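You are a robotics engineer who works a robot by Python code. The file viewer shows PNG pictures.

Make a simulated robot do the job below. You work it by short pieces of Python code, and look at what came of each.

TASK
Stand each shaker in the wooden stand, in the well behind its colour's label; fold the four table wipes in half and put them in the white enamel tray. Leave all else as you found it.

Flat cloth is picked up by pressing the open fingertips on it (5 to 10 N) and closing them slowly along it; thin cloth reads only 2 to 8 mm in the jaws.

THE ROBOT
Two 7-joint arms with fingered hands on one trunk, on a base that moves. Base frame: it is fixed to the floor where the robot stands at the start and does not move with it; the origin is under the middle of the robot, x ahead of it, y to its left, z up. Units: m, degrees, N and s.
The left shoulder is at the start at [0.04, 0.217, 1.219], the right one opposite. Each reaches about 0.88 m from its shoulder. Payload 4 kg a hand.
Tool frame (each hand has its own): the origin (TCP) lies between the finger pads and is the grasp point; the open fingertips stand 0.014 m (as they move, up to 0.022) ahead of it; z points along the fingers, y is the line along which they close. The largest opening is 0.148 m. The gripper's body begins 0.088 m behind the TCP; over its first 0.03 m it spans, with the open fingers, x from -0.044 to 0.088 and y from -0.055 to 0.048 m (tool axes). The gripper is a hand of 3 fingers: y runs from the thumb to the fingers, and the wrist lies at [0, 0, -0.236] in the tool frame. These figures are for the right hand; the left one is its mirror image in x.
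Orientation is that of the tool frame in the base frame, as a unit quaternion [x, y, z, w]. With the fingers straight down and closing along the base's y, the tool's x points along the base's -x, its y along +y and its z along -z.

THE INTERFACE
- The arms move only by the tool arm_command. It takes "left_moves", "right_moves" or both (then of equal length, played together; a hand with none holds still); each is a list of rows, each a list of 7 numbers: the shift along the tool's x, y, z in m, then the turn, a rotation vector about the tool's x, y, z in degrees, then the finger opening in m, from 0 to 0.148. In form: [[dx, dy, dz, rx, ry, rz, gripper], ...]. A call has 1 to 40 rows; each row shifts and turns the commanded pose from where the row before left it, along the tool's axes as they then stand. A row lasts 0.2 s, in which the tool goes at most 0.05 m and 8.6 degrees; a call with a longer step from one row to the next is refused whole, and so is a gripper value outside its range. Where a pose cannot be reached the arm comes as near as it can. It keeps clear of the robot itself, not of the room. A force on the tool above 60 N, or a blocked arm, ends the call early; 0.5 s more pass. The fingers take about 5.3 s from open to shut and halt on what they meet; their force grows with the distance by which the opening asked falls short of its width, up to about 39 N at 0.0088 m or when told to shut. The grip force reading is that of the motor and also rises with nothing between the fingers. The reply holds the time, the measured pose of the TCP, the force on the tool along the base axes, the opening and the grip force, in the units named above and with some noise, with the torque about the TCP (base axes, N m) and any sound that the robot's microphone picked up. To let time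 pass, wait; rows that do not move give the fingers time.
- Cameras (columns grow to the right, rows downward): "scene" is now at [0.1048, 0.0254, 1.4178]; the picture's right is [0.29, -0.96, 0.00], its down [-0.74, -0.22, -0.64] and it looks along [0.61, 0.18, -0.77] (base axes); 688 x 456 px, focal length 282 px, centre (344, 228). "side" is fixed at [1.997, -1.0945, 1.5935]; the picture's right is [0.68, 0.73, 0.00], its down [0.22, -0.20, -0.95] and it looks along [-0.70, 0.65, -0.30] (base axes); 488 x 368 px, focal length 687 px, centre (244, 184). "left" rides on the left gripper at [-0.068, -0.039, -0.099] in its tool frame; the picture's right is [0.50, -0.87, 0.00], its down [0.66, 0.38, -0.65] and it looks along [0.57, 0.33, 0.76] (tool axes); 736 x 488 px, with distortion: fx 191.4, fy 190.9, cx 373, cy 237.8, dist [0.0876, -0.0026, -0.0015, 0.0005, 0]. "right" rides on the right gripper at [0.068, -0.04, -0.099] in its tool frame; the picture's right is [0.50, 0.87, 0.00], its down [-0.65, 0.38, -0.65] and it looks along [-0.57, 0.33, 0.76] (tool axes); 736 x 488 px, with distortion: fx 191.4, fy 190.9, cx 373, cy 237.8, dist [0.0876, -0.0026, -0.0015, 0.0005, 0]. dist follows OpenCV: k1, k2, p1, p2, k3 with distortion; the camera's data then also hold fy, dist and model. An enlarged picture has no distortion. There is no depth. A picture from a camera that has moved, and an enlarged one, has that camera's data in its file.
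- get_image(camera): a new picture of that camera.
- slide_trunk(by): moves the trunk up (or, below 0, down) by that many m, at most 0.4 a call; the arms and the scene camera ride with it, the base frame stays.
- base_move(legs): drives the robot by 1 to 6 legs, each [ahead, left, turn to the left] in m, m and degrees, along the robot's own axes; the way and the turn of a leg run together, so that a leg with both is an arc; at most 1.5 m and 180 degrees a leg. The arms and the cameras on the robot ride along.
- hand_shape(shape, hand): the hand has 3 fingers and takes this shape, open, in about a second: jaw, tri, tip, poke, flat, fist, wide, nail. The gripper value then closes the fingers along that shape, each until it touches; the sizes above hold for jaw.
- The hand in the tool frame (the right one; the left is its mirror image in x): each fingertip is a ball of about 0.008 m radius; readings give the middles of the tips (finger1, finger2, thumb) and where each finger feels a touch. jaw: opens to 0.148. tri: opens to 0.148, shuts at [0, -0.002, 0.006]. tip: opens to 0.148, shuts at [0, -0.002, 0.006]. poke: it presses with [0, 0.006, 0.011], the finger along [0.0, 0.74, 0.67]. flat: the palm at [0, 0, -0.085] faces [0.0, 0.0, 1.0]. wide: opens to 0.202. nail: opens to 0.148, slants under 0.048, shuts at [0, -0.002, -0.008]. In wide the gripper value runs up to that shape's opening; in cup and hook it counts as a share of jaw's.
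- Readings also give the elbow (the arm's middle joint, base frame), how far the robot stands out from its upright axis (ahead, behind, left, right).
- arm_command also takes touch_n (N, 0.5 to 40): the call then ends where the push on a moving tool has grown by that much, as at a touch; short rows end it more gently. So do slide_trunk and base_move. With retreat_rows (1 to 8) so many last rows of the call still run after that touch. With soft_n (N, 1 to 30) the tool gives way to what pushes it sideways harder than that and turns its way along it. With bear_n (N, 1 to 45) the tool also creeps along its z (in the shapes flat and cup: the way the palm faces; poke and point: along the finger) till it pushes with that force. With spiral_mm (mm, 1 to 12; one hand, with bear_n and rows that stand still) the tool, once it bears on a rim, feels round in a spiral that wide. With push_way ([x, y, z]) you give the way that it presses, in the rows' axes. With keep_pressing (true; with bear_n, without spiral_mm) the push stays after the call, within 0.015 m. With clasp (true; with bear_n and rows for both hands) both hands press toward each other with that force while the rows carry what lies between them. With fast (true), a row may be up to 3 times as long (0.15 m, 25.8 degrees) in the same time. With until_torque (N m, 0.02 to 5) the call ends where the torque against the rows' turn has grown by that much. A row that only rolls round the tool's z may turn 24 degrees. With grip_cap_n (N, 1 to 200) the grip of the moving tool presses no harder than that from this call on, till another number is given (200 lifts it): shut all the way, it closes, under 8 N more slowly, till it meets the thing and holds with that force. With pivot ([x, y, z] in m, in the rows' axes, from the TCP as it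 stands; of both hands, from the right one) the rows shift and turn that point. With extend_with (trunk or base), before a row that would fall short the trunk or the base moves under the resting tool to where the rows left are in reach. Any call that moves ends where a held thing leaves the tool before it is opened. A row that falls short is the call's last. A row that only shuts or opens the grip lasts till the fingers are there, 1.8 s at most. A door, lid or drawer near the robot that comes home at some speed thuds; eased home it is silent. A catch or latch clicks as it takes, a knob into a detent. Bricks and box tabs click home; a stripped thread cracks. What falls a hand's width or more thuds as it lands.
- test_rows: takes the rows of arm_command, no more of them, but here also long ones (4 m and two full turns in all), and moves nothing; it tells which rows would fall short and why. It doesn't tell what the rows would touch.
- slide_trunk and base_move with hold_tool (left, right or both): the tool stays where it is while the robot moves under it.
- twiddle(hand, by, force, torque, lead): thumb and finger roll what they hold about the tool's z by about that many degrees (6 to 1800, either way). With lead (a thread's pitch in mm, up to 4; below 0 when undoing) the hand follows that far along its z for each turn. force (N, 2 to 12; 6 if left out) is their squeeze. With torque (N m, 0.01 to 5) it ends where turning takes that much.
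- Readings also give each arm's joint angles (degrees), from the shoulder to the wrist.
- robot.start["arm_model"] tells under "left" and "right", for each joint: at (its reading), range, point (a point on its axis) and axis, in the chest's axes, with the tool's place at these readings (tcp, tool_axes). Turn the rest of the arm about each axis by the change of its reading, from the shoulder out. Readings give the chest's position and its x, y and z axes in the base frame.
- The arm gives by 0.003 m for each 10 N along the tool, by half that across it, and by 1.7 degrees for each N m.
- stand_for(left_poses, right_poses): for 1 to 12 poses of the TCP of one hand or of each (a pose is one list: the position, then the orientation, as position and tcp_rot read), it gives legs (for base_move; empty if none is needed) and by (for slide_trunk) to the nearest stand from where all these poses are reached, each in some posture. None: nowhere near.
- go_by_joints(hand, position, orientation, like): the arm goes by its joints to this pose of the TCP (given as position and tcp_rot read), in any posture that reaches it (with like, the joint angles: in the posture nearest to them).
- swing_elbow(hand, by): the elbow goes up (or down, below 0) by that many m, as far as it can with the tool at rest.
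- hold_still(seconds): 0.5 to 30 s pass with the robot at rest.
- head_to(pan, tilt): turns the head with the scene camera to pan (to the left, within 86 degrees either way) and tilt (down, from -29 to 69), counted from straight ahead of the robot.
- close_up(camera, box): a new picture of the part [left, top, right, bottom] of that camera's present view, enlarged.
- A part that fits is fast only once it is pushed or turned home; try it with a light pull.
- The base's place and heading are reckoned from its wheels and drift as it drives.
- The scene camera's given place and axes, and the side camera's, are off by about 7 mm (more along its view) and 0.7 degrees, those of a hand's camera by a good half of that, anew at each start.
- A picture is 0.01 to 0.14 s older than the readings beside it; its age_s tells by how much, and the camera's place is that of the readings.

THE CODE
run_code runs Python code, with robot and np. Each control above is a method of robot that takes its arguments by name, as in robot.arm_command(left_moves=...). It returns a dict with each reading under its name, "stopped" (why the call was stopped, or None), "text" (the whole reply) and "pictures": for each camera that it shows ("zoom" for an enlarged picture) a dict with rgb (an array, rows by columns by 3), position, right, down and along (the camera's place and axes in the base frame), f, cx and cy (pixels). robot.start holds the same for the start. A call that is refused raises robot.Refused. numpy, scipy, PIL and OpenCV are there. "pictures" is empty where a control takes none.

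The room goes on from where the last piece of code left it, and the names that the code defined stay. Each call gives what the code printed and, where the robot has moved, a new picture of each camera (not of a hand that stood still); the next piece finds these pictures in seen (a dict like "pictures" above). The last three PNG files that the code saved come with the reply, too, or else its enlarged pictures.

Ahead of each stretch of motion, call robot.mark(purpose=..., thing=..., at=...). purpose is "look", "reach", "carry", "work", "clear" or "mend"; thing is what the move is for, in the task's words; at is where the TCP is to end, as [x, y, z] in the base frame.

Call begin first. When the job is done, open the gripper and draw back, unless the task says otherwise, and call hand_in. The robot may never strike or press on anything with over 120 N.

Request:
begin()

```text
The code runs in /workdir/runs/start0.
time: 0.0
left_position: [0.4176, 0.314, 1.037]
left_tcp_rot: [0.0, 1.0, 0.0, -0.001]
left_ft_force: [0.0, 0.0, 0.0]
left_moment: [0.0, 0.0, 0.0]
left_grip_width: 0.1478
left_finger_force: 0.0
left_shape: jaw
left_fingertips: [[-0.0716, 0.0409, 0.0061], [0.0711, 0.0404, 0.0064], [-0.0001, -0.082, 0.0061]]
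left_joint angles: [88.5, 61.7, -76.6, 118.3, -129.4, 125.9, -77.4]
left_elbow: [0.239, 0.524, 1.22]
right_position: [0.3819, -0.0269, 1.1034]
right_tcp_rot: [0.001, 1.0, -0.001, -0.002]
right_ft_force: [0.0, 0.0, 0.0]
right_moment: [0.0, 0.0, 0.0]
right_grip_width: 0.1478
right_finger_force: 0.1
right_shape: jaw
right_fingertips: [[0.0714, 0.0405, 0.006], [-0.071, 0.0412, 0.0057], [-0.0001, -0.0821, 0.0065]]
right_joint angles: [97.8, 17.6, -75.0, 114.5, -121.8, 128.4, 143.6]
right_elbow: [0.393, -0.299, 1.274]
trunk travel left (down, up): [-0.389, 0.117]
robot x, y, heading: [0.0021, 0.0023, -0.0]
stands out: [0.51, 0.28, 0.6, 0.36]
chest position: [0.0052, 0.0016, 1.2178]
chest axes: [[1.0, 0.0, -0.0043], [0.0, 1.0, -0.0013], [0.0043, 0.0013, 1.0]]
head pan, tilt: [16.6, 50.0]
at 0 s; pictures: scene, right, left, side
```

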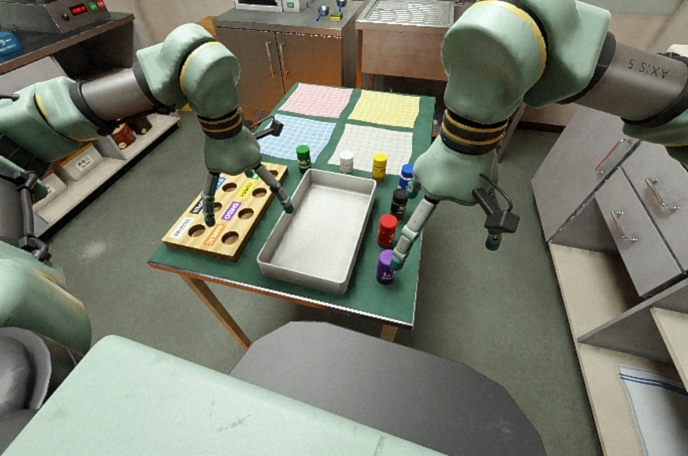

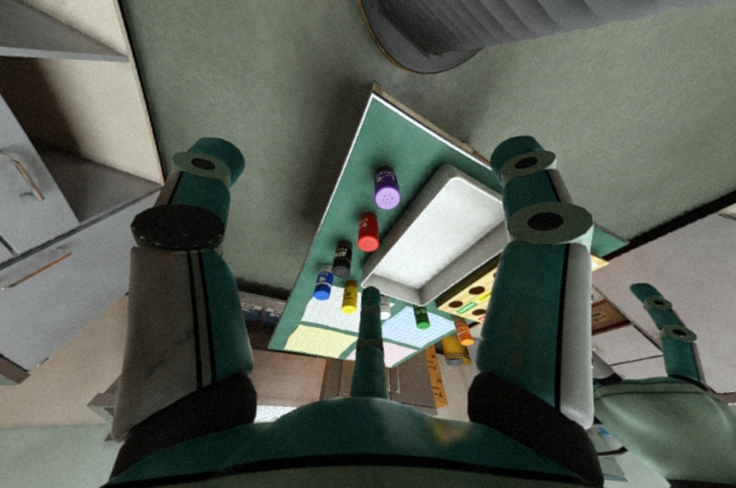

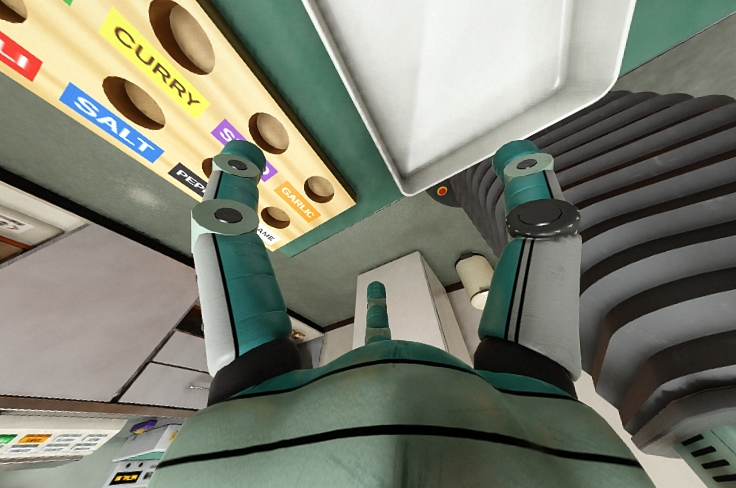

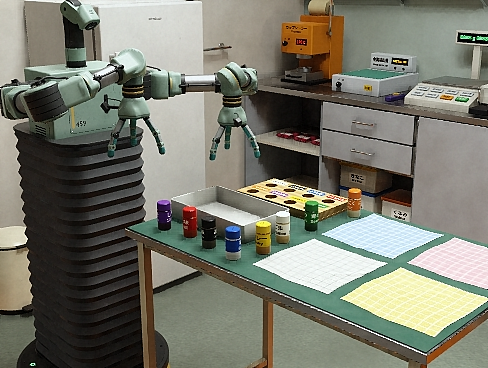

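```python
import json
print({k:(v if k not in('pictures',) else None) for k,v in robot.start.items() if k!='text'})
for c,p in robot.start['pictures'].items():
    print(c,{k:(v if k!='rgb' else v.shape) for k,v in p.items()})
from PIL import Image
r=robot.close_up(camera='scene',box=[140,130,440,330]); Z1=r['pictures']['zoom']
print({k:(v if k!='rgb' else v.shape) for k,v in Z1.items()})
r=robot.close_up(camera='side',box=[140,160,380,290]); Z2=r['pictures']['zoom']
r=robot.close_up(camera='scene',box=[250,70,450,200]); Z3=r['pictures']['zoom']
```

```text
{'stopped': None, 'time': 0.0, 'left_position': [0.4176, 0.314, 1.037], 'left_tcp_rot': [0.0, 1.0, 0.0, -0.001], 'left_ft_force': [0.0, 0.0, 0.0], 'left_moment': [0.0, 0.0, 0.0], 'left_grip_width': 0.1478, 'left_finger_force': 0.0, 'left_shape': 'jaw', 'left_fingertips': [[-0.0716, 0.0409, 0.0061], [0.0711, 0.0404, 0.0064], [-0.0001, -0.082, 0.0061]], 'left_joint angles': [88.5, 61.7, -76.6, 118.3, -129.4, 125.9, -77.4], 'left_elbow': [0.239, 0.524, 1.22], 'right_position': [0.3819, -0.0269, 1.1034], 'right_tcp_rot': [0.001, 1.0, -0.001, -0.002], 'right_ft_force': [0.0, 0.0, 0.0], 'right_moment': [0.0, 0.0, 0.0], 'right_grip_width': 0.1478, 'right_finger_force': 0.1, 'right_shape': 'jaw', 'right_fingertips': [[0.0714, 0.0405, 0.006], [-0.071, 0.0412, 0.0057], [-0.0001, -0.0821, 0.0065]], 'right_joint angles': [97.8, 17.6, -75.0, 114.5, -121.8, 128.4, 143.6], 'right_elbow': [0.393, -0.299, 1.274], 'trunk travel left (down, up)': [-0.389, 0.117], 'robot x, y, heading': [0.0021, 0.0023, -0.0], 'stands out': [0.51, 0.28, 0.6, 0.36], 'chest position': [0.0052, 0.0016, 1.2178], 'chest axes': [[1.0, 0.0, -0.0043], [0.0, 1.0, -0.0013], [0.0043, 0.0013, 1.0]], 'head pan, tilt': [16.6, 50.0], 'pictures': None, 'arm_model': {'left':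 {'at': [88.47, 61.71, -76.57, 118.26, -129.41, 125.87, -77.42], 'range': [[-66.0, 170.0], [-23.0, 147.0], [-147.0, 147.0], [2.0, 144.0], [-164.0, 164.0], [-164.0, 164.0], [-172.0, 172.0]], 'point': [[0.0348, 0.1448, 0.0012], [0.0348, 0.2149, 0.0013], [0.0867, 0.3114, 0.0002], [0.2338, 0.5227, 0.0042], [0.3061, 0.4662, 0.024], [0.407, 0.3107, 0.0602], [0.4074, 0.3108, 0.0052]], 'axis': [[0.0, -1.0, -0.0013], [0.0225, -0.0013, 0.9997], [-0.4738, -0.8806, 0.0095], [0.1827, -0.1088, -0.9771], [-0.5345, 0.8232, -0.1916], [0.1844, 0.8444, 0.503], [-0.0072, -0.0018, 1.0]], 'slides': [False, False, False, False, False, False, False], 'tcp': [0.4087, 0.3112, -0.1755], 'tool_axes': [[-1.0, -0.0007, -0.0072], [-0.0007, 1.0, 0.0018], [0.0072, 0.0018, -1.0]]}, 'right': {'at': [97.76, 17.58, -75.03, 114.53, -121.82, 128.37, 143.56], 'range': [[-66.0, 170.0], [-23.0, 147.0], [-147.0, 147.0], [2.0, 144.0], [-164.0, 164.0], [-164.0, 164.0], [-172.0, 172.0]], 'point': [[0.0348, -0.148, 0.0008], [0.0348, -0.2182, 0.0007], [0.1383, -0.2513, 0.0152], [0.3872, -0.3009, 0.058], [0.4018, -0.2121, 0.0845], [0.3712, -0.0302, 0.1252], [0.3715, -0.0301, 0.0702]], 'axis': [[0.0, -1.0, -0.0013], [0.1392, 0.0013, -0.9903], [0.944, -0.3022, 0.1323], [-0.2117, -0.2475, 0.9455], [-0.1618, 0.9629, 0.2158], [-0.6934, 0.5157, -0.5032], [0.0054, 0.0015, -1.0]], 'slides': [False, False, False, False, False, False, False], 'tcp': [0.3725, -0.0298, -0.1104], 'tool_axes': [[-1.0, 0.0009, -0.0055], [0.0009, 1.0, 0.0015], [0.0054, 0.0015, -1.0]]}}}
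scene {'position': array([0.1048, 0.0254, 1.4178]), 'right': array([ 2.863e-01, -9.581e-01,  1.000e-04]), 'down': array([-0.7371, -0.2203, -0.6389]), 'along': array([ 0.6122,  0.1829, -0.7693]), 'f': 282.4, 'cx': 344.0, 'cy': 228.0, 'age_s': 0.106, 'rgb': (456, 688, 3)}
right {'position': array([ 0.3141, -0.0659,  1.2015]), 'right': array([-4.996e-01,  8.663e-01,  2.000e-04]), 'down': array([0.6573, 0.3789, 0.6514]), 'along': array([ 0.5642,  0.3255, -0.7588]), 'f': 191.4, 'cx': 373.0, 'cy': 237.8, 'fy': 190.9, 'dist': array([ 0.0876, -0.0026, -0.0015,  0.0005,  0.    ]), 'model': 'radial', 'age_s': 0.132, 'rgb': (488, 736, 3)}
left {'position': array([0.4858, 0.2747, 1.1365]), 'right': array([-0.4992, -0.8665,  0.0013]), 'down': array([-0.6551,  0.3784,  0.654 ]), 'along': array([-0.5672,  0.3255, -0.7565]), 'f': 191.4, 'cx': 373.0, 'cy': 237.8, 'fy': 190.9, 'dist': array([ 0.0876, -0.0026, -0.0015,  0.0005,  0.    ]), 'model': 'radial', 'age_s': 0.126, 'rgb': (488, 736, 3)}
side {'position': array([ 1.997 , -1.0945,  1.5935]), 'right': array([0.6788, 0.7343, 0.    ]), 'down': array([ 0.2187, -0.2022, -0.9546]), 'along': array([-0.701 ,  0.648 , -0.2979]), 'f': 686.7, 'cx': 244.0, 'cy': 184.0, 'age_s': 0.138, 'rgb': (368, 488, 3)}
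{'position': array([0.1048, 0.0254, 1.4178]), 'right': array([ 2.863e-01, -9.581e-01,  1.000e-04]), 'down': array([-0.7371, -0.2203, -0.6389]), 'along': array([ 0.6122,  0.1829, -0.7693]), 'f': 643.8, 'cx': 467.1, 'cy': 223.4, 'age_s': 0.106, 'rgb': (456, 688, 3)}
at 0 s; pictures: 002_zoom.png, 003_zoom.png, 004_zoom.png
```

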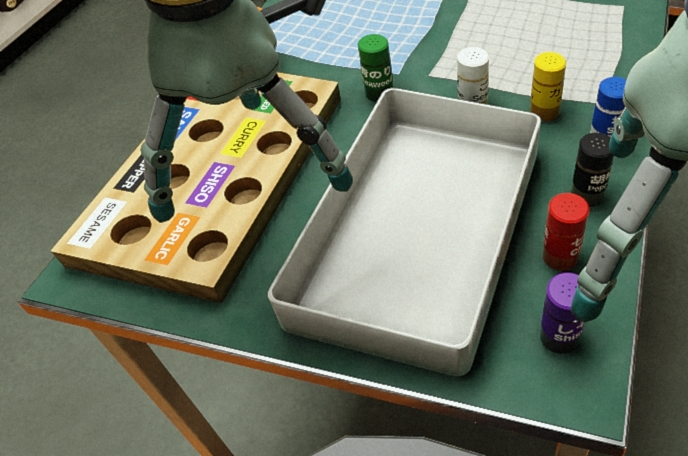

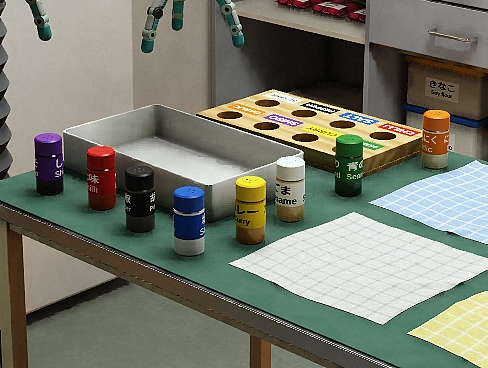

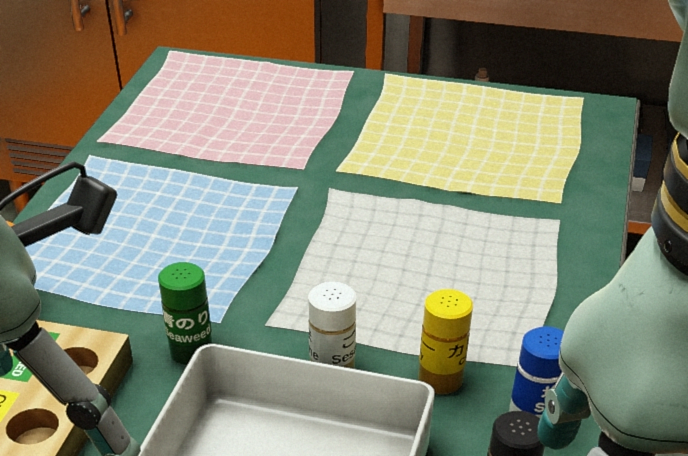

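```python
import cv2, os
from scipy.spatial.transform import Rotation as Rot
from PIL import Image
np.set_printoptions(precision=4,suppress=True)
S0=robot.start['pictures']
def ray(p,u,v):
    if 'dist' in p and p.get('dist') is not None and np.any(np.array(p['dist'])!=0):
        K=np.array([[p['f'],0,p['cx']],[0,p.get('fy',p['f']),p['cy']],[0,0,1]])
        x,y=cv2.undistortPointsIter(np.array([[[u,v]]],float),K,np.array(p['dist'],float),None,None,(3,100,1e-9))[0,0]
    else:
        x=(u-p['cx'])/p['f'];y=(v-p['cy'])/p.get('fy',p['f'])
    d=np.array(p['along'])+x*np.array(p['right'])+y*np.array(p['down'])
    return np.array(p['position']),d/np.linalg.norm(d)
def onz(p,u,v,z):
    o,d=ray(p,u,v); return o+d*(z-o[2])/d[2]
def proj(p,X):
    X=np.atleast_2d(np.array(X,float))-p['position']
    c=np.stack([X@p['right'],X@p['down'],X@p['along']],1)
    x=c[:,0]/c[:,2];y=c[:,1]/c[:,2]
    if p.get('dist') is not None:
        k1,k2,p1,p2,k3=p['dist'];r2=x*x+y*y;k=1+k1*r2+k2*r2**2+k3*r2**3
        x,y=x*k+2*p1*x*y+p2*(r2+2*x*x),y*k+p1*(r2+2*y*y)+2*p2*x*y
    return np.stack([p['cx']+p['f']*x,p['cy']+p.get('fy',p['f'])*y],1)
def tri(*obs):
    A=np.zeros((3,3));b=np.zeros(3);rs=[]
    for p,u,v in obs:
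        o,d=ray(p,u,v);M=np.eye(3)-np.outer(d,d);A+=M;b+=M@o;rs.append((o,M))
    X=np.linalg.solve(A,b)
    return X,[round(float(np.linalg.norm(M@(X-o))),4) for o,M in rs]
def save(p,name,s=1):
    a=p['rgb'] if isinstance(p,dict) else p
    im=Image.fromarray(a)
    if s!=1: im=im.resize((int(im.width*s),int(im.height*s)),Image.BICUBIC)
    im.save(name)
def zoom(cam,box):
    return robot.close_up(camera=cam,box=box)['pictures']['zoom']
print(os.getcwd(),os.listdir('.'))
Z4=zoom('side',[145,185,265,275]); Z5=zoom('side',[245,165,365,255]); Z6=zoom('scene',[155,150,305,270])
save(Z4,'z4.png',2);save(Z5,'z5.png',2);save(Z6,'z6.png',2)
```

```text
/workdir/runs/start0 ['now.json', '.link', '.new', '.mark', '.shown', 'printed.txt', 'pics']
at 0 s; pictures: z4.png, z5.png, z6.png
```

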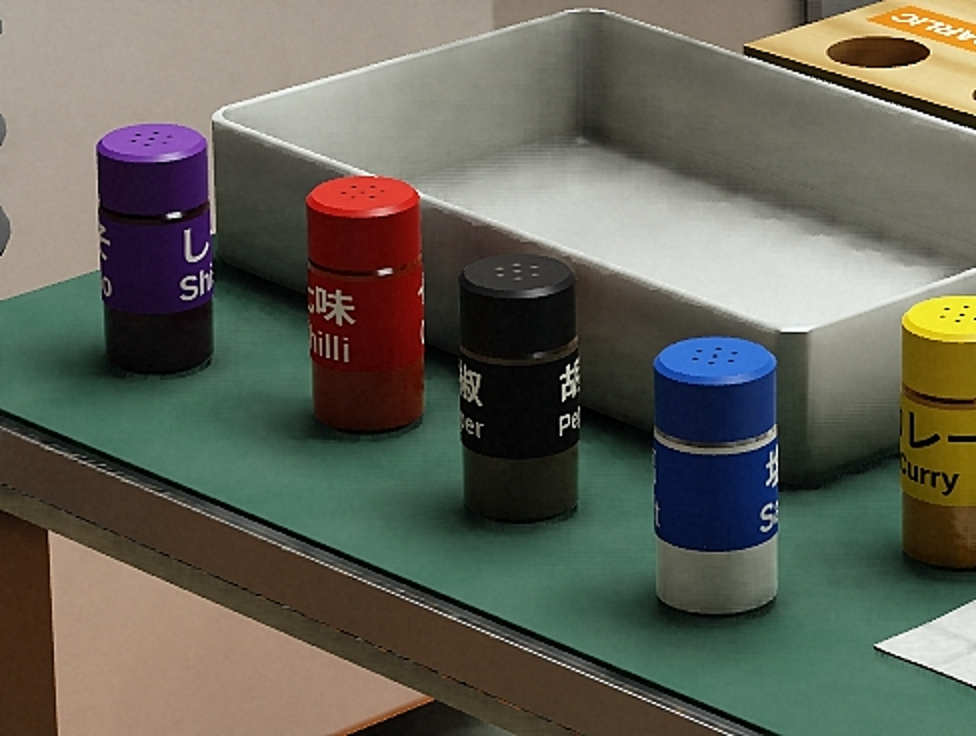

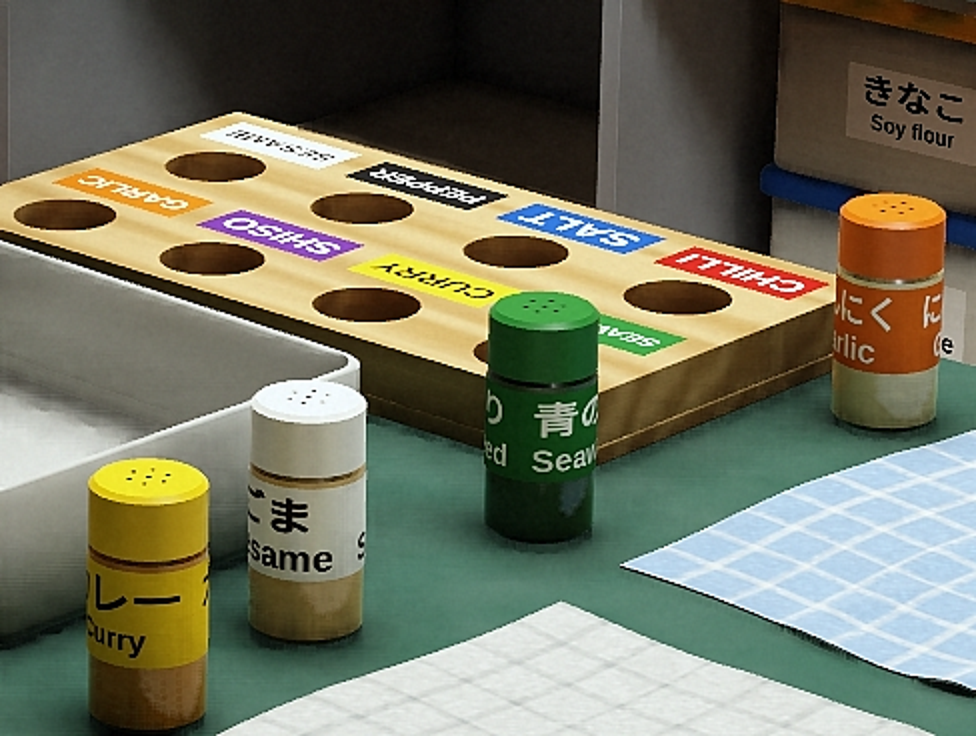

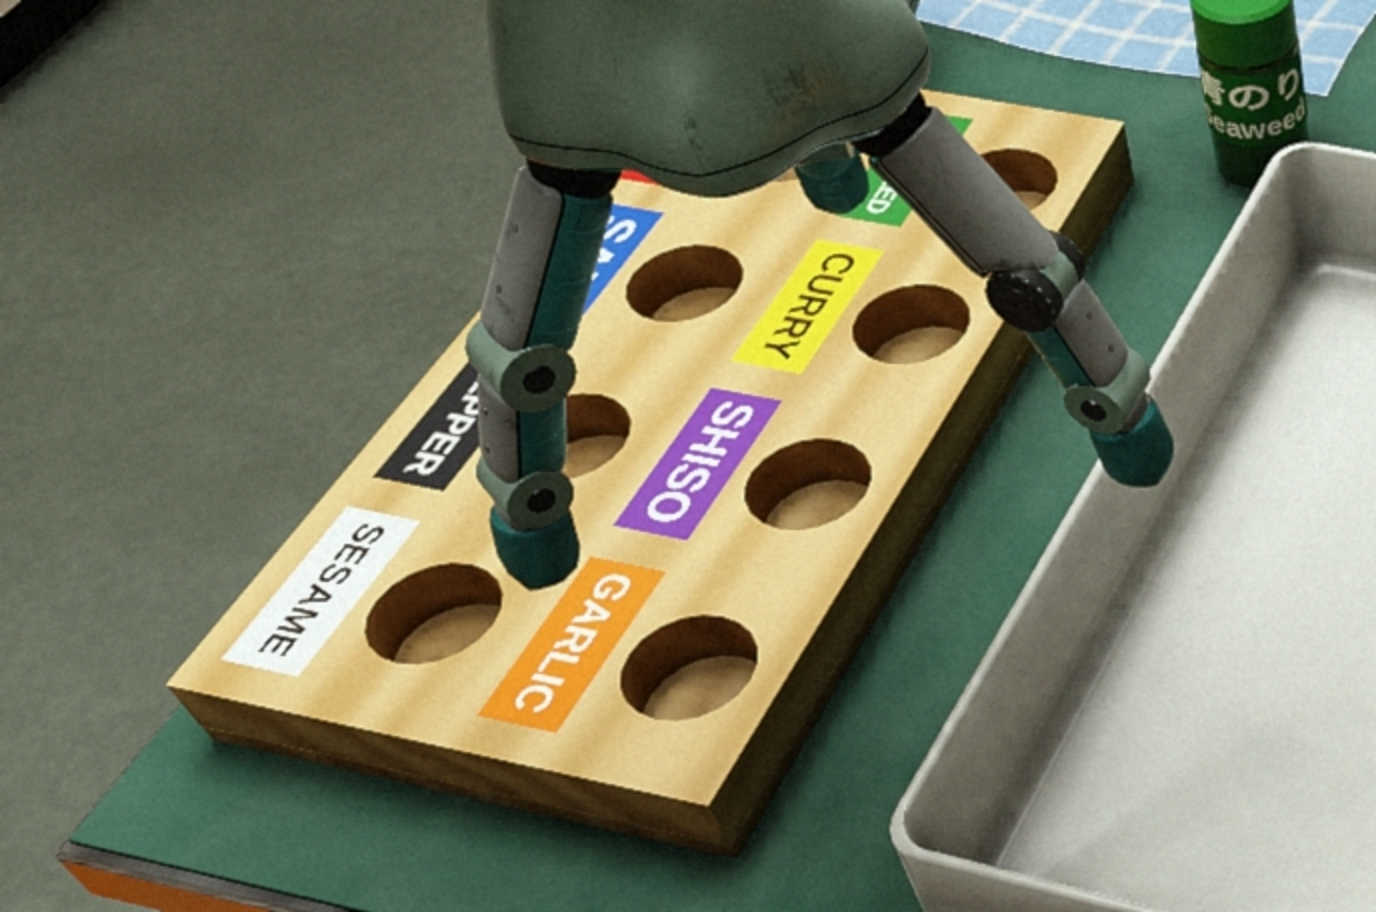

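```python
Z7=zoom('left',[0,0,380,260]); Z8=zoom('right',[290,150,490,370]); Z9=zoom('scene',[280,135,440,295])
save(Z7,'z7.png',2);save(Z8,'z8.png',2);save(Z9,'z9.png',2)
for z in (Z4,Z5,Z6,Z7,Z8,Z9): print({k:(v if k!='rgb' else v.shape) for k,v in z.items()})
```

```text
{'position': array([ 1.997 , -1.0945,  1.5935]), 'right': array([0.6788, 0.7343, 0.    ]), 'down': array([ 0.2187, -0.2022, -0.9546]), 'along': array([-0.701 ,  0.648 , -0.2979]), 'f': 2792.6, 'cx': 402.6, 'cy': -3.1, 'age_s': 0.138, 'rgb': (368, 488, 3)}
{'position': array([ 1.997 , -1.0945,  1.5935]), 'right': array([0.6788, 0.7343, 0.    ]), 'down': array([ 0.2187, -0.2022, -0.9546]), 'along': array([-0.701 ,  0.648 , -0.2979]), 'f': 2792.6, 'cx': -4.1, 'cy': 78.3, 'age_s': 0.138, 'rgb': (368, 488, 3)}
{'position': array([0.1048, 0.0254, 1.4178]), 'right': array([ 0.2863, -0.9581,  0.0001]), 'down': array([-0.7371, -0.2203, -0.6389]), 'along': array([ 0.6122,  0.1829, -0.7693]), 'f': 1073.1, 'cx': 777.2, 'cy': 296.4, 'age_s': 0.106, 'rgb': (456, 688, 3)}
{'position': array([0.4858, 0.2747, 1.1365]), 'right': array([-0.4992, -0.8665,  0.0013]), 'down': array([-0.6551,  0.3784,  0.654 ]), 'along': array([-0.5672,  0.3255, -0.7565]), 'f': 393.0, 'cx': 677.7, 'cy': 440.5, 'age_s': 0.126, 'rgb': (486, 736, 3)}
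{'position': array([ 0.3141, -0.0659,  1.2015]), 'right': array([-0.4996,  0.8663,  0.0002]), 'down': array([0.6573, 0.3789, 0.6514]), 'along': array([ 0.5642,  0.3255, -0.7588]), 'f': 434.7, 'cx': 331.9, 'cy': 195.8, 'age_s': 0.132, 'rgb': (486, 736, 3)}
{'position': array([0.1048, 0.0254, 1.4178]), 'right': array([ 0.2863, -0.9581,  0.0001]), 'down': array([-0.7371, -0.2203, -0.6389]), 'along': array([ 0.6122,  0.1829, -0.7693]), 'f': 804.8, 'cx': 298.4, 'cy': 265.1, 'age_s': 0.106, 'rgb': (456, 688, 3)}
at 0 s; pictures: z7.png, z8.png, z9.png
```

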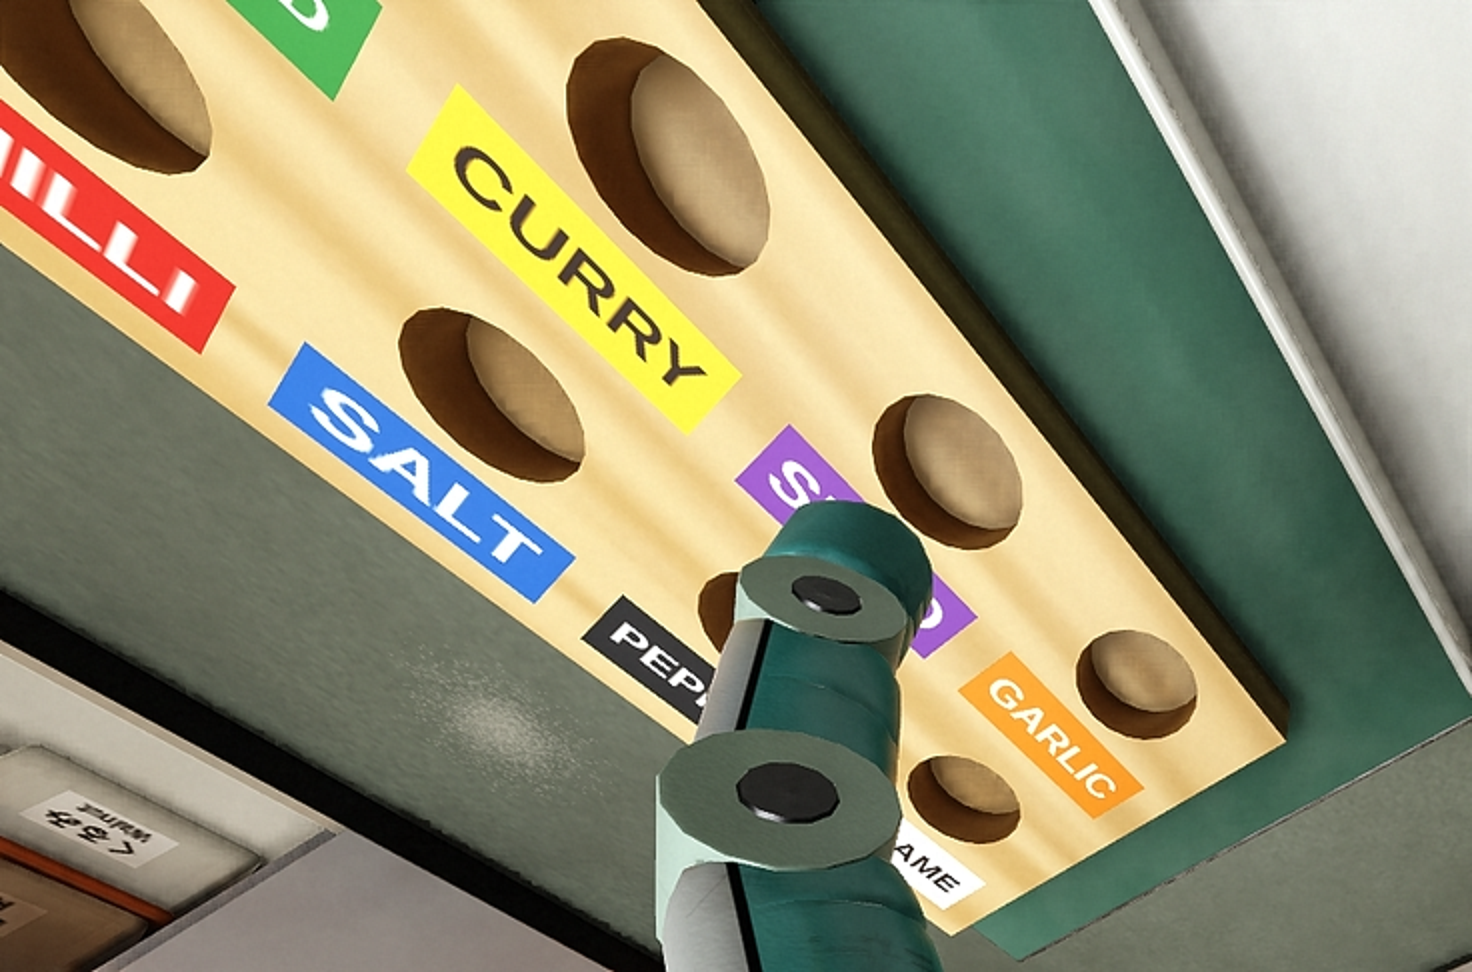

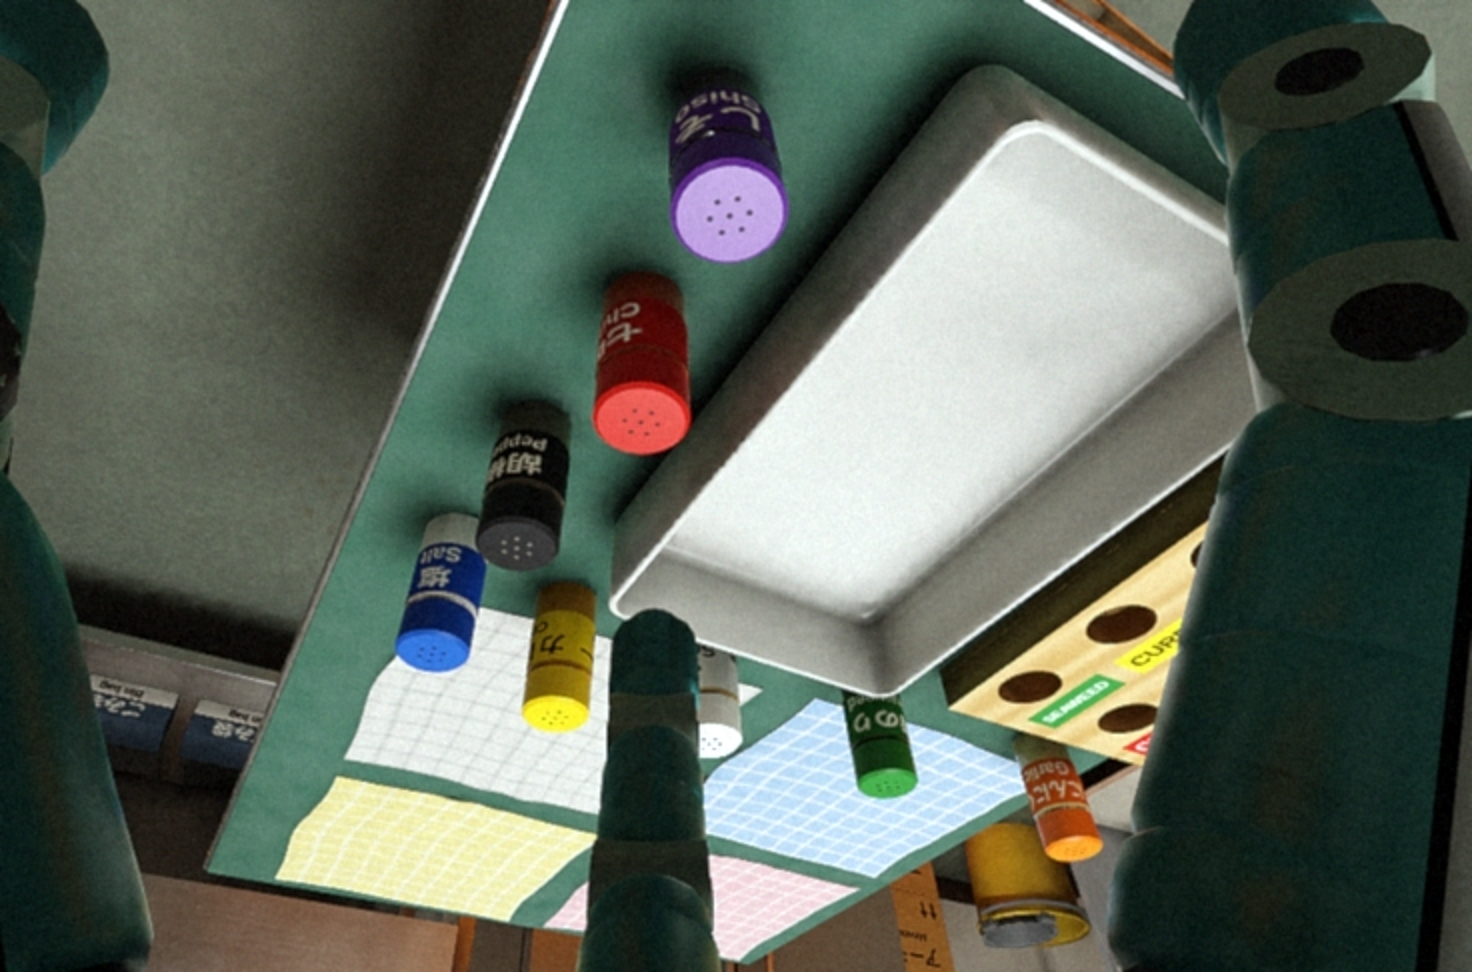

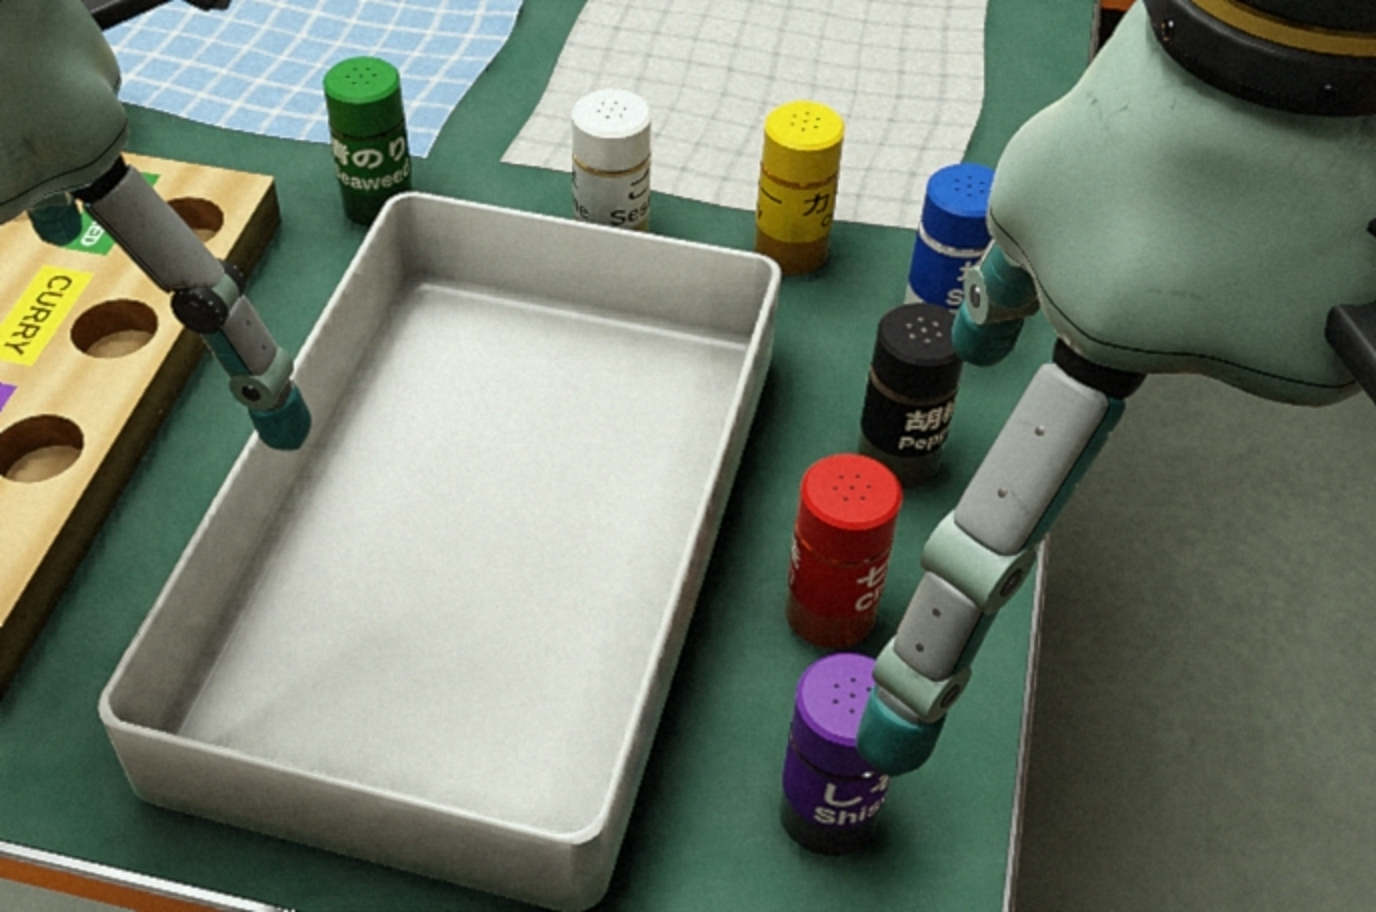

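```python
from scipy.optimize import least_squares
OBS=[]  # (camname, pic, pointname, u, v)
def add(cam,p,s,d):
    for k,(u,v) in d.items(): OBS.append((cam,p,k,u/s,v/s))
add('side',Z4,2,dict(purple=(152,139),red=(363,191),black=(517,271),blue=(715,356),st_mm=(744,49),w_garlic=(878,52)))
add('side',Z5,2,dict(yellow=(149,476),white=(309,397),green=(544,307),orange=(892,208),w_garlic=(65,214),w_sesame=(215,166),w_shiso=(212,258),w_pepper=(362,208),w_curry=(367,304),w_salt=(516,252),w_chilli=(678,297),st_mp=(232,112),
   ga_mm=(53,183),sh_mm=(197,225),sh_mp=(238,209),sh_pp=(363,245),sh_pm=(326,262),blue_c_mm=(621,566),white_c_mp=(560,601)))
add('right',Z8,2,dict(purple=(730,215),red=(641,422),black=(517,547),blue=(432,654),yellow=(555,717),white=(711,742),green=(886,785),orange=(1076,848),w_seaweed=(1030,686),w_curry=(1122,624),w_chilli=(1127,717),st_pm=(949,708),blue_c_mm=(814,699),white_c_mp=(762,688)))
add('scene',Z9,2,dict(green=(362,76),white=(612,109),yellow=(804,123),blue=(964,185),black=(923,329),red=(851,487),purple=(847,694),st_pm=(274,177),blue_c_mm=(426,157),white_c_mp=(501,160)))
add('scene',Z6,2,dict(w_sesame=(433,613),w_garlic=(689,667),w_shiso=(808,484),w_curry=(911,324),w_salt=(684,283),st_mp=(167,686),st_mm=(709,805),st_pm=(1123,122),
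  ga_pp=(590,557),ga_pm=(664,571),ga_mm=(556,732),ga_mp=(479,716),sh_pp=(711,388),sh_pm=(781,399),sh_mm=(686,540),sh_mp=(614,525),cu_pp=(817,240),cu_pm=(882,250),cu_mm=(801,374),cu_mp=(733,361)))
add('left',Z7,2,dict(cu_pp=(407,171),cu_pm=(458,84),cu_mm=(742,377),cu_mp=(689,434),sh_pp=(736,480),sh_pm=(790,424),sh_mm=(977,617),sh_mp=(923,659),ga_pp=(959,690),ga_pm=(1011,652),ga_mm=(1144,788),ga_mp=(1096,819),st_mm=(1286,741),st_mp=(951,936)))
def corr(p,c):
    # c: 6 params in camera axes (shift m, rotvec rad)
    R=np.stack([p['right'],p['down'],p['along']],1)
    q=dict(p); q['position']=p['position']+R@c[:3]
    R2=R@Rot.from_rotvec(c[3:]).as_matrix()
    q['right'],q['down'],q['along']=R2.T
    return q
CAMS=['scene','side','left','right']
def BA(OBS,extra=None,verbose=True):
    names=sorted({o[2] for o in OBS if sum(1 for q in OBS if q[2]==o[2] and not np.allclose(q[1]['position'],o[1]['position']))>0})
    X0=np.array([tri(*[(o[1],o[3],o[4]) for o in OBS if o[2]==n])[0] for n in names])
    ob=[o for o in OBS if o[2] in names]
    def f(x):
        C={c:x[6*i:6*i+6] for i,c in enumerate(CAMS)}; X=dict(zip(names,x[24:].reshape(-1,3)))
        r=[]
        for cam,p,n,u,v in ob:
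            r+=list((proj(corr(p,C[cam]),X[n])[0]-[u,v])/0.7)
        for c in CAMS:
            s=(0.005,0.009) if c in('scene','side') else (0.003,0.005)
            r+=list(C[c][:3]/s[0])+list(C[c][3:]/s[1])
        if extra: r+=extra(X)
        return np.array(r)
    s=least_squares(f,np.r_[np.zeros(24),X0.ravel()],loss='soft_l1',x_scale=0.01)
    C={c:s.x[6*i:6*i+6] for i,c in enumerate(CAMS)}; X=dict(zip(names,s.x[24:].reshape(-1,3)))
    if verbose:
        for c in C: print(c,C[c][:3]*1000,np.degrees(C[c][3:]))
        r=f(s.x)[:2*len(ob)].reshape(-1,2)*0.7
        print('rms',np.sqrt((r**2).mean()),[(o[0],o[2],np.round(e,1)) for o,e in zip(ob,r) if np.abs(e).max()>1.5])
    return C,X
SH=['purple','red','black','blue','yellow','white','green','orange']
def extra(X):
    r=[]
    z=[X[k][2] for k in SH if k in X]; r+=list((np.array(z)-np.mean(z))/0.0005)
    z=[X[k][2] for k in X if k[:3] in('ga_','sh_','cu_','st_','sa_','se_','pe_','ch_','sw_') or k.startswith('w_')]; r+=list((np.array(z)-np.mean(z))/0.0005)
    return r
C,X=BA(OBS,extra)
for k in X: print(k,X[k])
```

```text
scene [  4.0246   6.9858 -12.0678] [ 0.0028 -0.4697 -0.0964]
side [-0.6526  4.5587  1.1534] [-0.0045 -0.0498  0.1172]
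left [-1.2533  0.7266 -4.3605] [ 0.047   0.1565 -0.1399]
right [ 1.0533 -0.0948  2.1711] [-0.0184 -0.0939  0.3388]
rms 0.411737879660028 [('side', 'st_mp', array([ 1.8, -0.3])), ('side', 'sh_pm', array([-2. , -0.1])), ('scene', 'blue', array([1.5, 0.4]))]
black [0.6278 0.0353 0.9376]
blue [0.7324 0.0317 0.9375]
blue_c_mm [0.7807 0.3326 0.8539]
cu_mm [0.541  0.4405 0.8826]
cu_mp [0.54   0.4671 0.8826]
cu_pm [0.6088 0.4438 0.8826]
cu_pp [0.6075 0.4713 0.8826]
ga_mm [0.3781 0.4329 0.8825]
ga_mp [0.3763 0.4594 0.8826]
ga_pm [0.4452 0.4361 0.8827]
ga_pp [0.4438 0.4632 0.8825]
green [0.7327 0.3416 0.9375]
orange [0.744  0.5262 0.9372]
purple [0.4306 0.0286 0.9374]
red [0.5287 0.0475 0.9378]
sh_mm [0.4597 0.4369 0.8825]
sh_mp [0.4583 0.4636 0.883 ]
sh_pm [0.5275 0.4403 0.8824]
sh_pp [0.5255 0.4668 0.8828]
st_mm [0.3681 0.373  0.882 ]
st_mp [0.3579 0.5616 0.8826]
st_pm [0.7062 0.3889 0.8826]
w_chilli [0.6543 0.5096 0.8826]
w_curry [0.5762 0.4149 0.8826]
w_garlic [0.4127 0.4071 0.8825]
w_salt [0.5717 0.5065 0.8824]
w_sesame [0.408  0.499  0.8826]
w_shiso [0.4944 0.4108 0.8825]
white [0.7415 0.2113 0.9375]
white_c_mp [0.789  0.2905 0.8543]
yellow [0.7594 0.1168 0.9376]
at 0 s; pictures: none, as the robot has not moved
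```

```python
def cc(cam,p): return corr(p,C[cam])
# well rim fit in Z7
def rimfit(p,cen,z,r0=0.022,dark=True):
    g=p['rgb'].astype(float)
    from scipy.ndimage import map_coordinates
    pts=[]
    for a in np.linspace(0,2*np.pi,72,endpoint=False):
        rr=np.linspace(r0-0.006,r0+0.006,61)
        P=np.stack([cen[0]+rr*np.cos(a),cen[1]+rr*np.sin(a),np.full_like(rr,z)],1)
        uv=proj(p,P)-0.5
        if uv.min()<0 or uv[:,0].max()>g.shape[1]-1 or uv[:,1].max()>g.shape[0]-1: continue
        v=map_coordinates(g[:,:,0],[uv[:,1],uv[:,0]],order=1)
        d=np.convolve(np.gradient(v),np.ones(3)/3,'same'); i=np.argmax(d)
        pts.append(P[i,:2])
    pts=np.array(pts)
    s=least_squares(lambda x:np.linalg.norm(pts-x[:2],axis=1)-x[2],[cen[0],cen[1],r0],loss='cauchy',f_scale=0.0004)
    return s.x,np.median(np.abs(s.fun))
for w in ['curry','salt','shiso','garlic','sesame']:
    print(w,rimfit(cc('left',Z7),X['w_'+w],0.8826),rimfit(cc('scene',Z6),X['w_'+w],0.8826))
# shaker diameter
p=cc('side',Z4)
for k,(a,b) in dict(blue=(654,777),purple=(97,208),red=(306,420)).items():
    d=(X[k]-p['position'])@p['along']; print(k,(b-a)/2/p['f']*d)
# bottom of shaker
for k,(u,v) in dict(blue=(717,614),red=(368,431),black=(520,521)).items():
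    o,d=ray(p,u/2,v/2); t=(np.linalg.norm(X[k][:2]-o[:2])-0.019)/np.linalg.norm(d[:2]); print(k,o+t*d)
def ortho(p,z,x0,x1,y0,y1,res=0.001):
    xs=np.arange(x1,x0,-res);ys=np.arange(y1,y0,-res)
    Xg,Yg=np.meshgrid(xs,ys,indexing='ij')
    uv=proj(p,np.stack([Xg.ravel(),Yg.ravel(),np.full(Xg.size,z)],1))-0.5
    return cv2.remap(p['rgb'],uv[:,0].reshape(Xg.shape).astype('f'),uv[:,1].reshape(Xg.shape).astype('f'),cv2.INTER_CUBIC)
def grid(im,x0,x1,y0,y1,res=0.001,step=0.1):
    im=im.copy()
    for x in np.arange(np.ceil(x0/step)*step,x1,step):
        r=int(round((x1-x)/res)); cv2.line(im,(0,r),(im.shape[1],r),(255,0,0),1); cv2.putText(im,'%.2f'%x,(2,r-2),0,0.4,(255,0,0))
    for y in np.arange(np.ceil(y0/step)*step,y1,step):
        c=int(round((y1-y)/res)); cv2.line(im,(c,0),(c,im.shape[0]),(255,0,0),1); cv2.putText(im,'%.2f'%y,(c+2,12),0,0.4,(255,0,0))
    return im
Z10=zoom('side',[240,195,488,368]); Z11=zoom('scene',[250,75,445,190])
B=(0.7,1.45,-0.1,0.7)
save(grid(ortho(cc('side',Z10),0.853,*B),*B),'o1.png'); save(grid(ortho(cc('scene',Z11),0.853,*B),*B),'o2.png'); save(Z10,'z10.png',2)
```

```text
curry (array([0.5762, 0.4148, 0.0213]), np.float64(7.063831277261123e-05)) (array([0.5761, 0.4144, 0.0211]), np.float64(0.00010297859750874397))
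salt (array([0.572 , 0.5068, 0.0214]), np.float64(8.694505471357021e-05)) (array([0.5716, 0.5062, 0.0211]), np.float64(0.00011270016981531489))
shiso (array([0.4946, 0.4108, 0.0213]), np.float64(8.774426462835813e-05)) (array([0.4943, 0.4105, 0.0212]), np.float64(0.00013352265802675164))
garlic (array([0.4131, 0.4068, 0.0213]), np.float64(0.00012118780475890885)) (array([0.4126, 0.4067, 0.0212]), np.float64(0.00012318494524493628))
sesame (array([0.4086, 0.4987, 0.0213]), np.float64(0.0001299429659462996)) (array([0.4082, 0.4985, 0.0212]), np.float64(0.0001172258214911237))
blue 0.03987406154149251
purple 0.040151084208854514
red 0.04007931151121034
blue [0.7464 0.0189 0.8548]
red [0.5435 0.0355 0.8549]
black [0.6421 0.0227 0.8545]
at 0 s; pictures: o1.png, o2.png, z10.png
```

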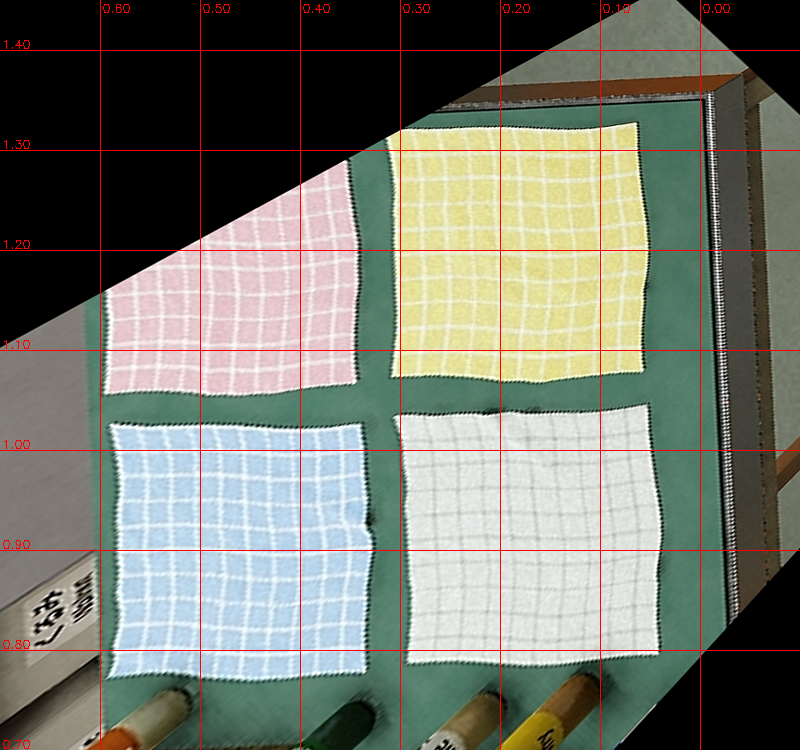

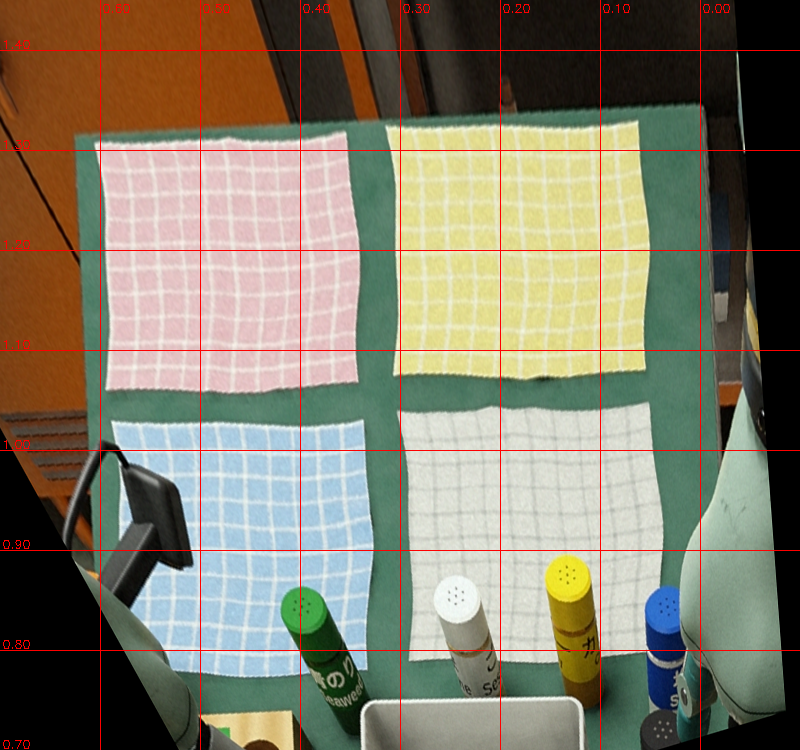

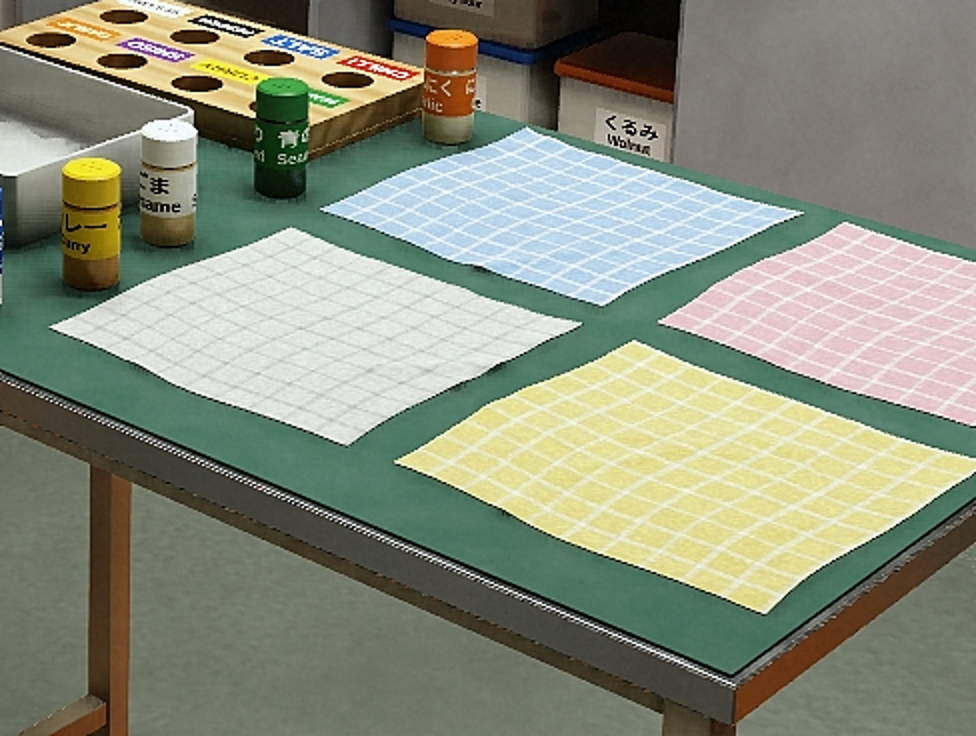

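```python
B=(-0.8,2.2,-1.3,1.9)
def ortho2(p,z,x0,x1,y0,y1,res):
    xs=np.arange(x1,x0,-res);ys=np.arange(y1,y0,-res)
    Xg,Yg=np.meshgrid(xs,ys,indexing='ij')
    P=np.stack([Xg.ravel(),Yg.ravel(),np.full(Xg.size,z)],1)
    uv=proj(p,P)-0.5
    d=(P-p['position']); d/=np.linalg.norm(d,axis=1)[:,None]
    uv[(d@p['along'])<0.35]=-100
    return cv2.remap(p['rgb'],uv[:,0].reshape(Xg.shape).astype('f'),uv[:,1].reshape(Xg.shape).astype('f'),cv2.INTER_LINEAR)
ims=[grid(ortho2(cc(c,S0[c]),0,*B,0.004),*B,res=0.004,step=0.5) for c in ['scene','left','right','side']]
save(np.hstack(ims[:2]),'f1.png');save(np.hstack(ims[2:]),'f2.png')
for n,obs in dict(t_mm=[('scene',Z9,590,838),('right',Z8,1022,122),('side',Z4,218,112)],t_pp=[('scene',Z9,402,196),('right',Z8,880,694),('side',Z5,355,358)],t_pm=[('scene',Z9,776,262),('right',Z8,613,608),('side',Z4,795,330)],t_mp=[('scene',Z9,104,716),('side',Z4,585,9)]).items():
    print(n,tri(*[(cc(c,p),u/2,v/2) for c,p,u,v in obs]))
B=(0.28,0.85,-0.1,0.65)
save(grid(ortho(cc('scene',Z1),0.91,*B),*B),'o1.png')
```

```text
t_mm (array([0.3622, 0.1063, 0.9119]), [0.0013, 0.0007, 0.002])
t_pp (array([0.6781, 0.3002, 0.9126]), [0.0011, 0.0016, 0.0014])
t_pm (array([0.6823, 0.1122, 0.9115]), [0.0011, 0.001, 0.0003])
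t_mp (array([0.3578, 0.296 , 0.9119]), [0.0003, 0.0003])
at 0 s; pictures: f1.png, f2.png, o1.png
```

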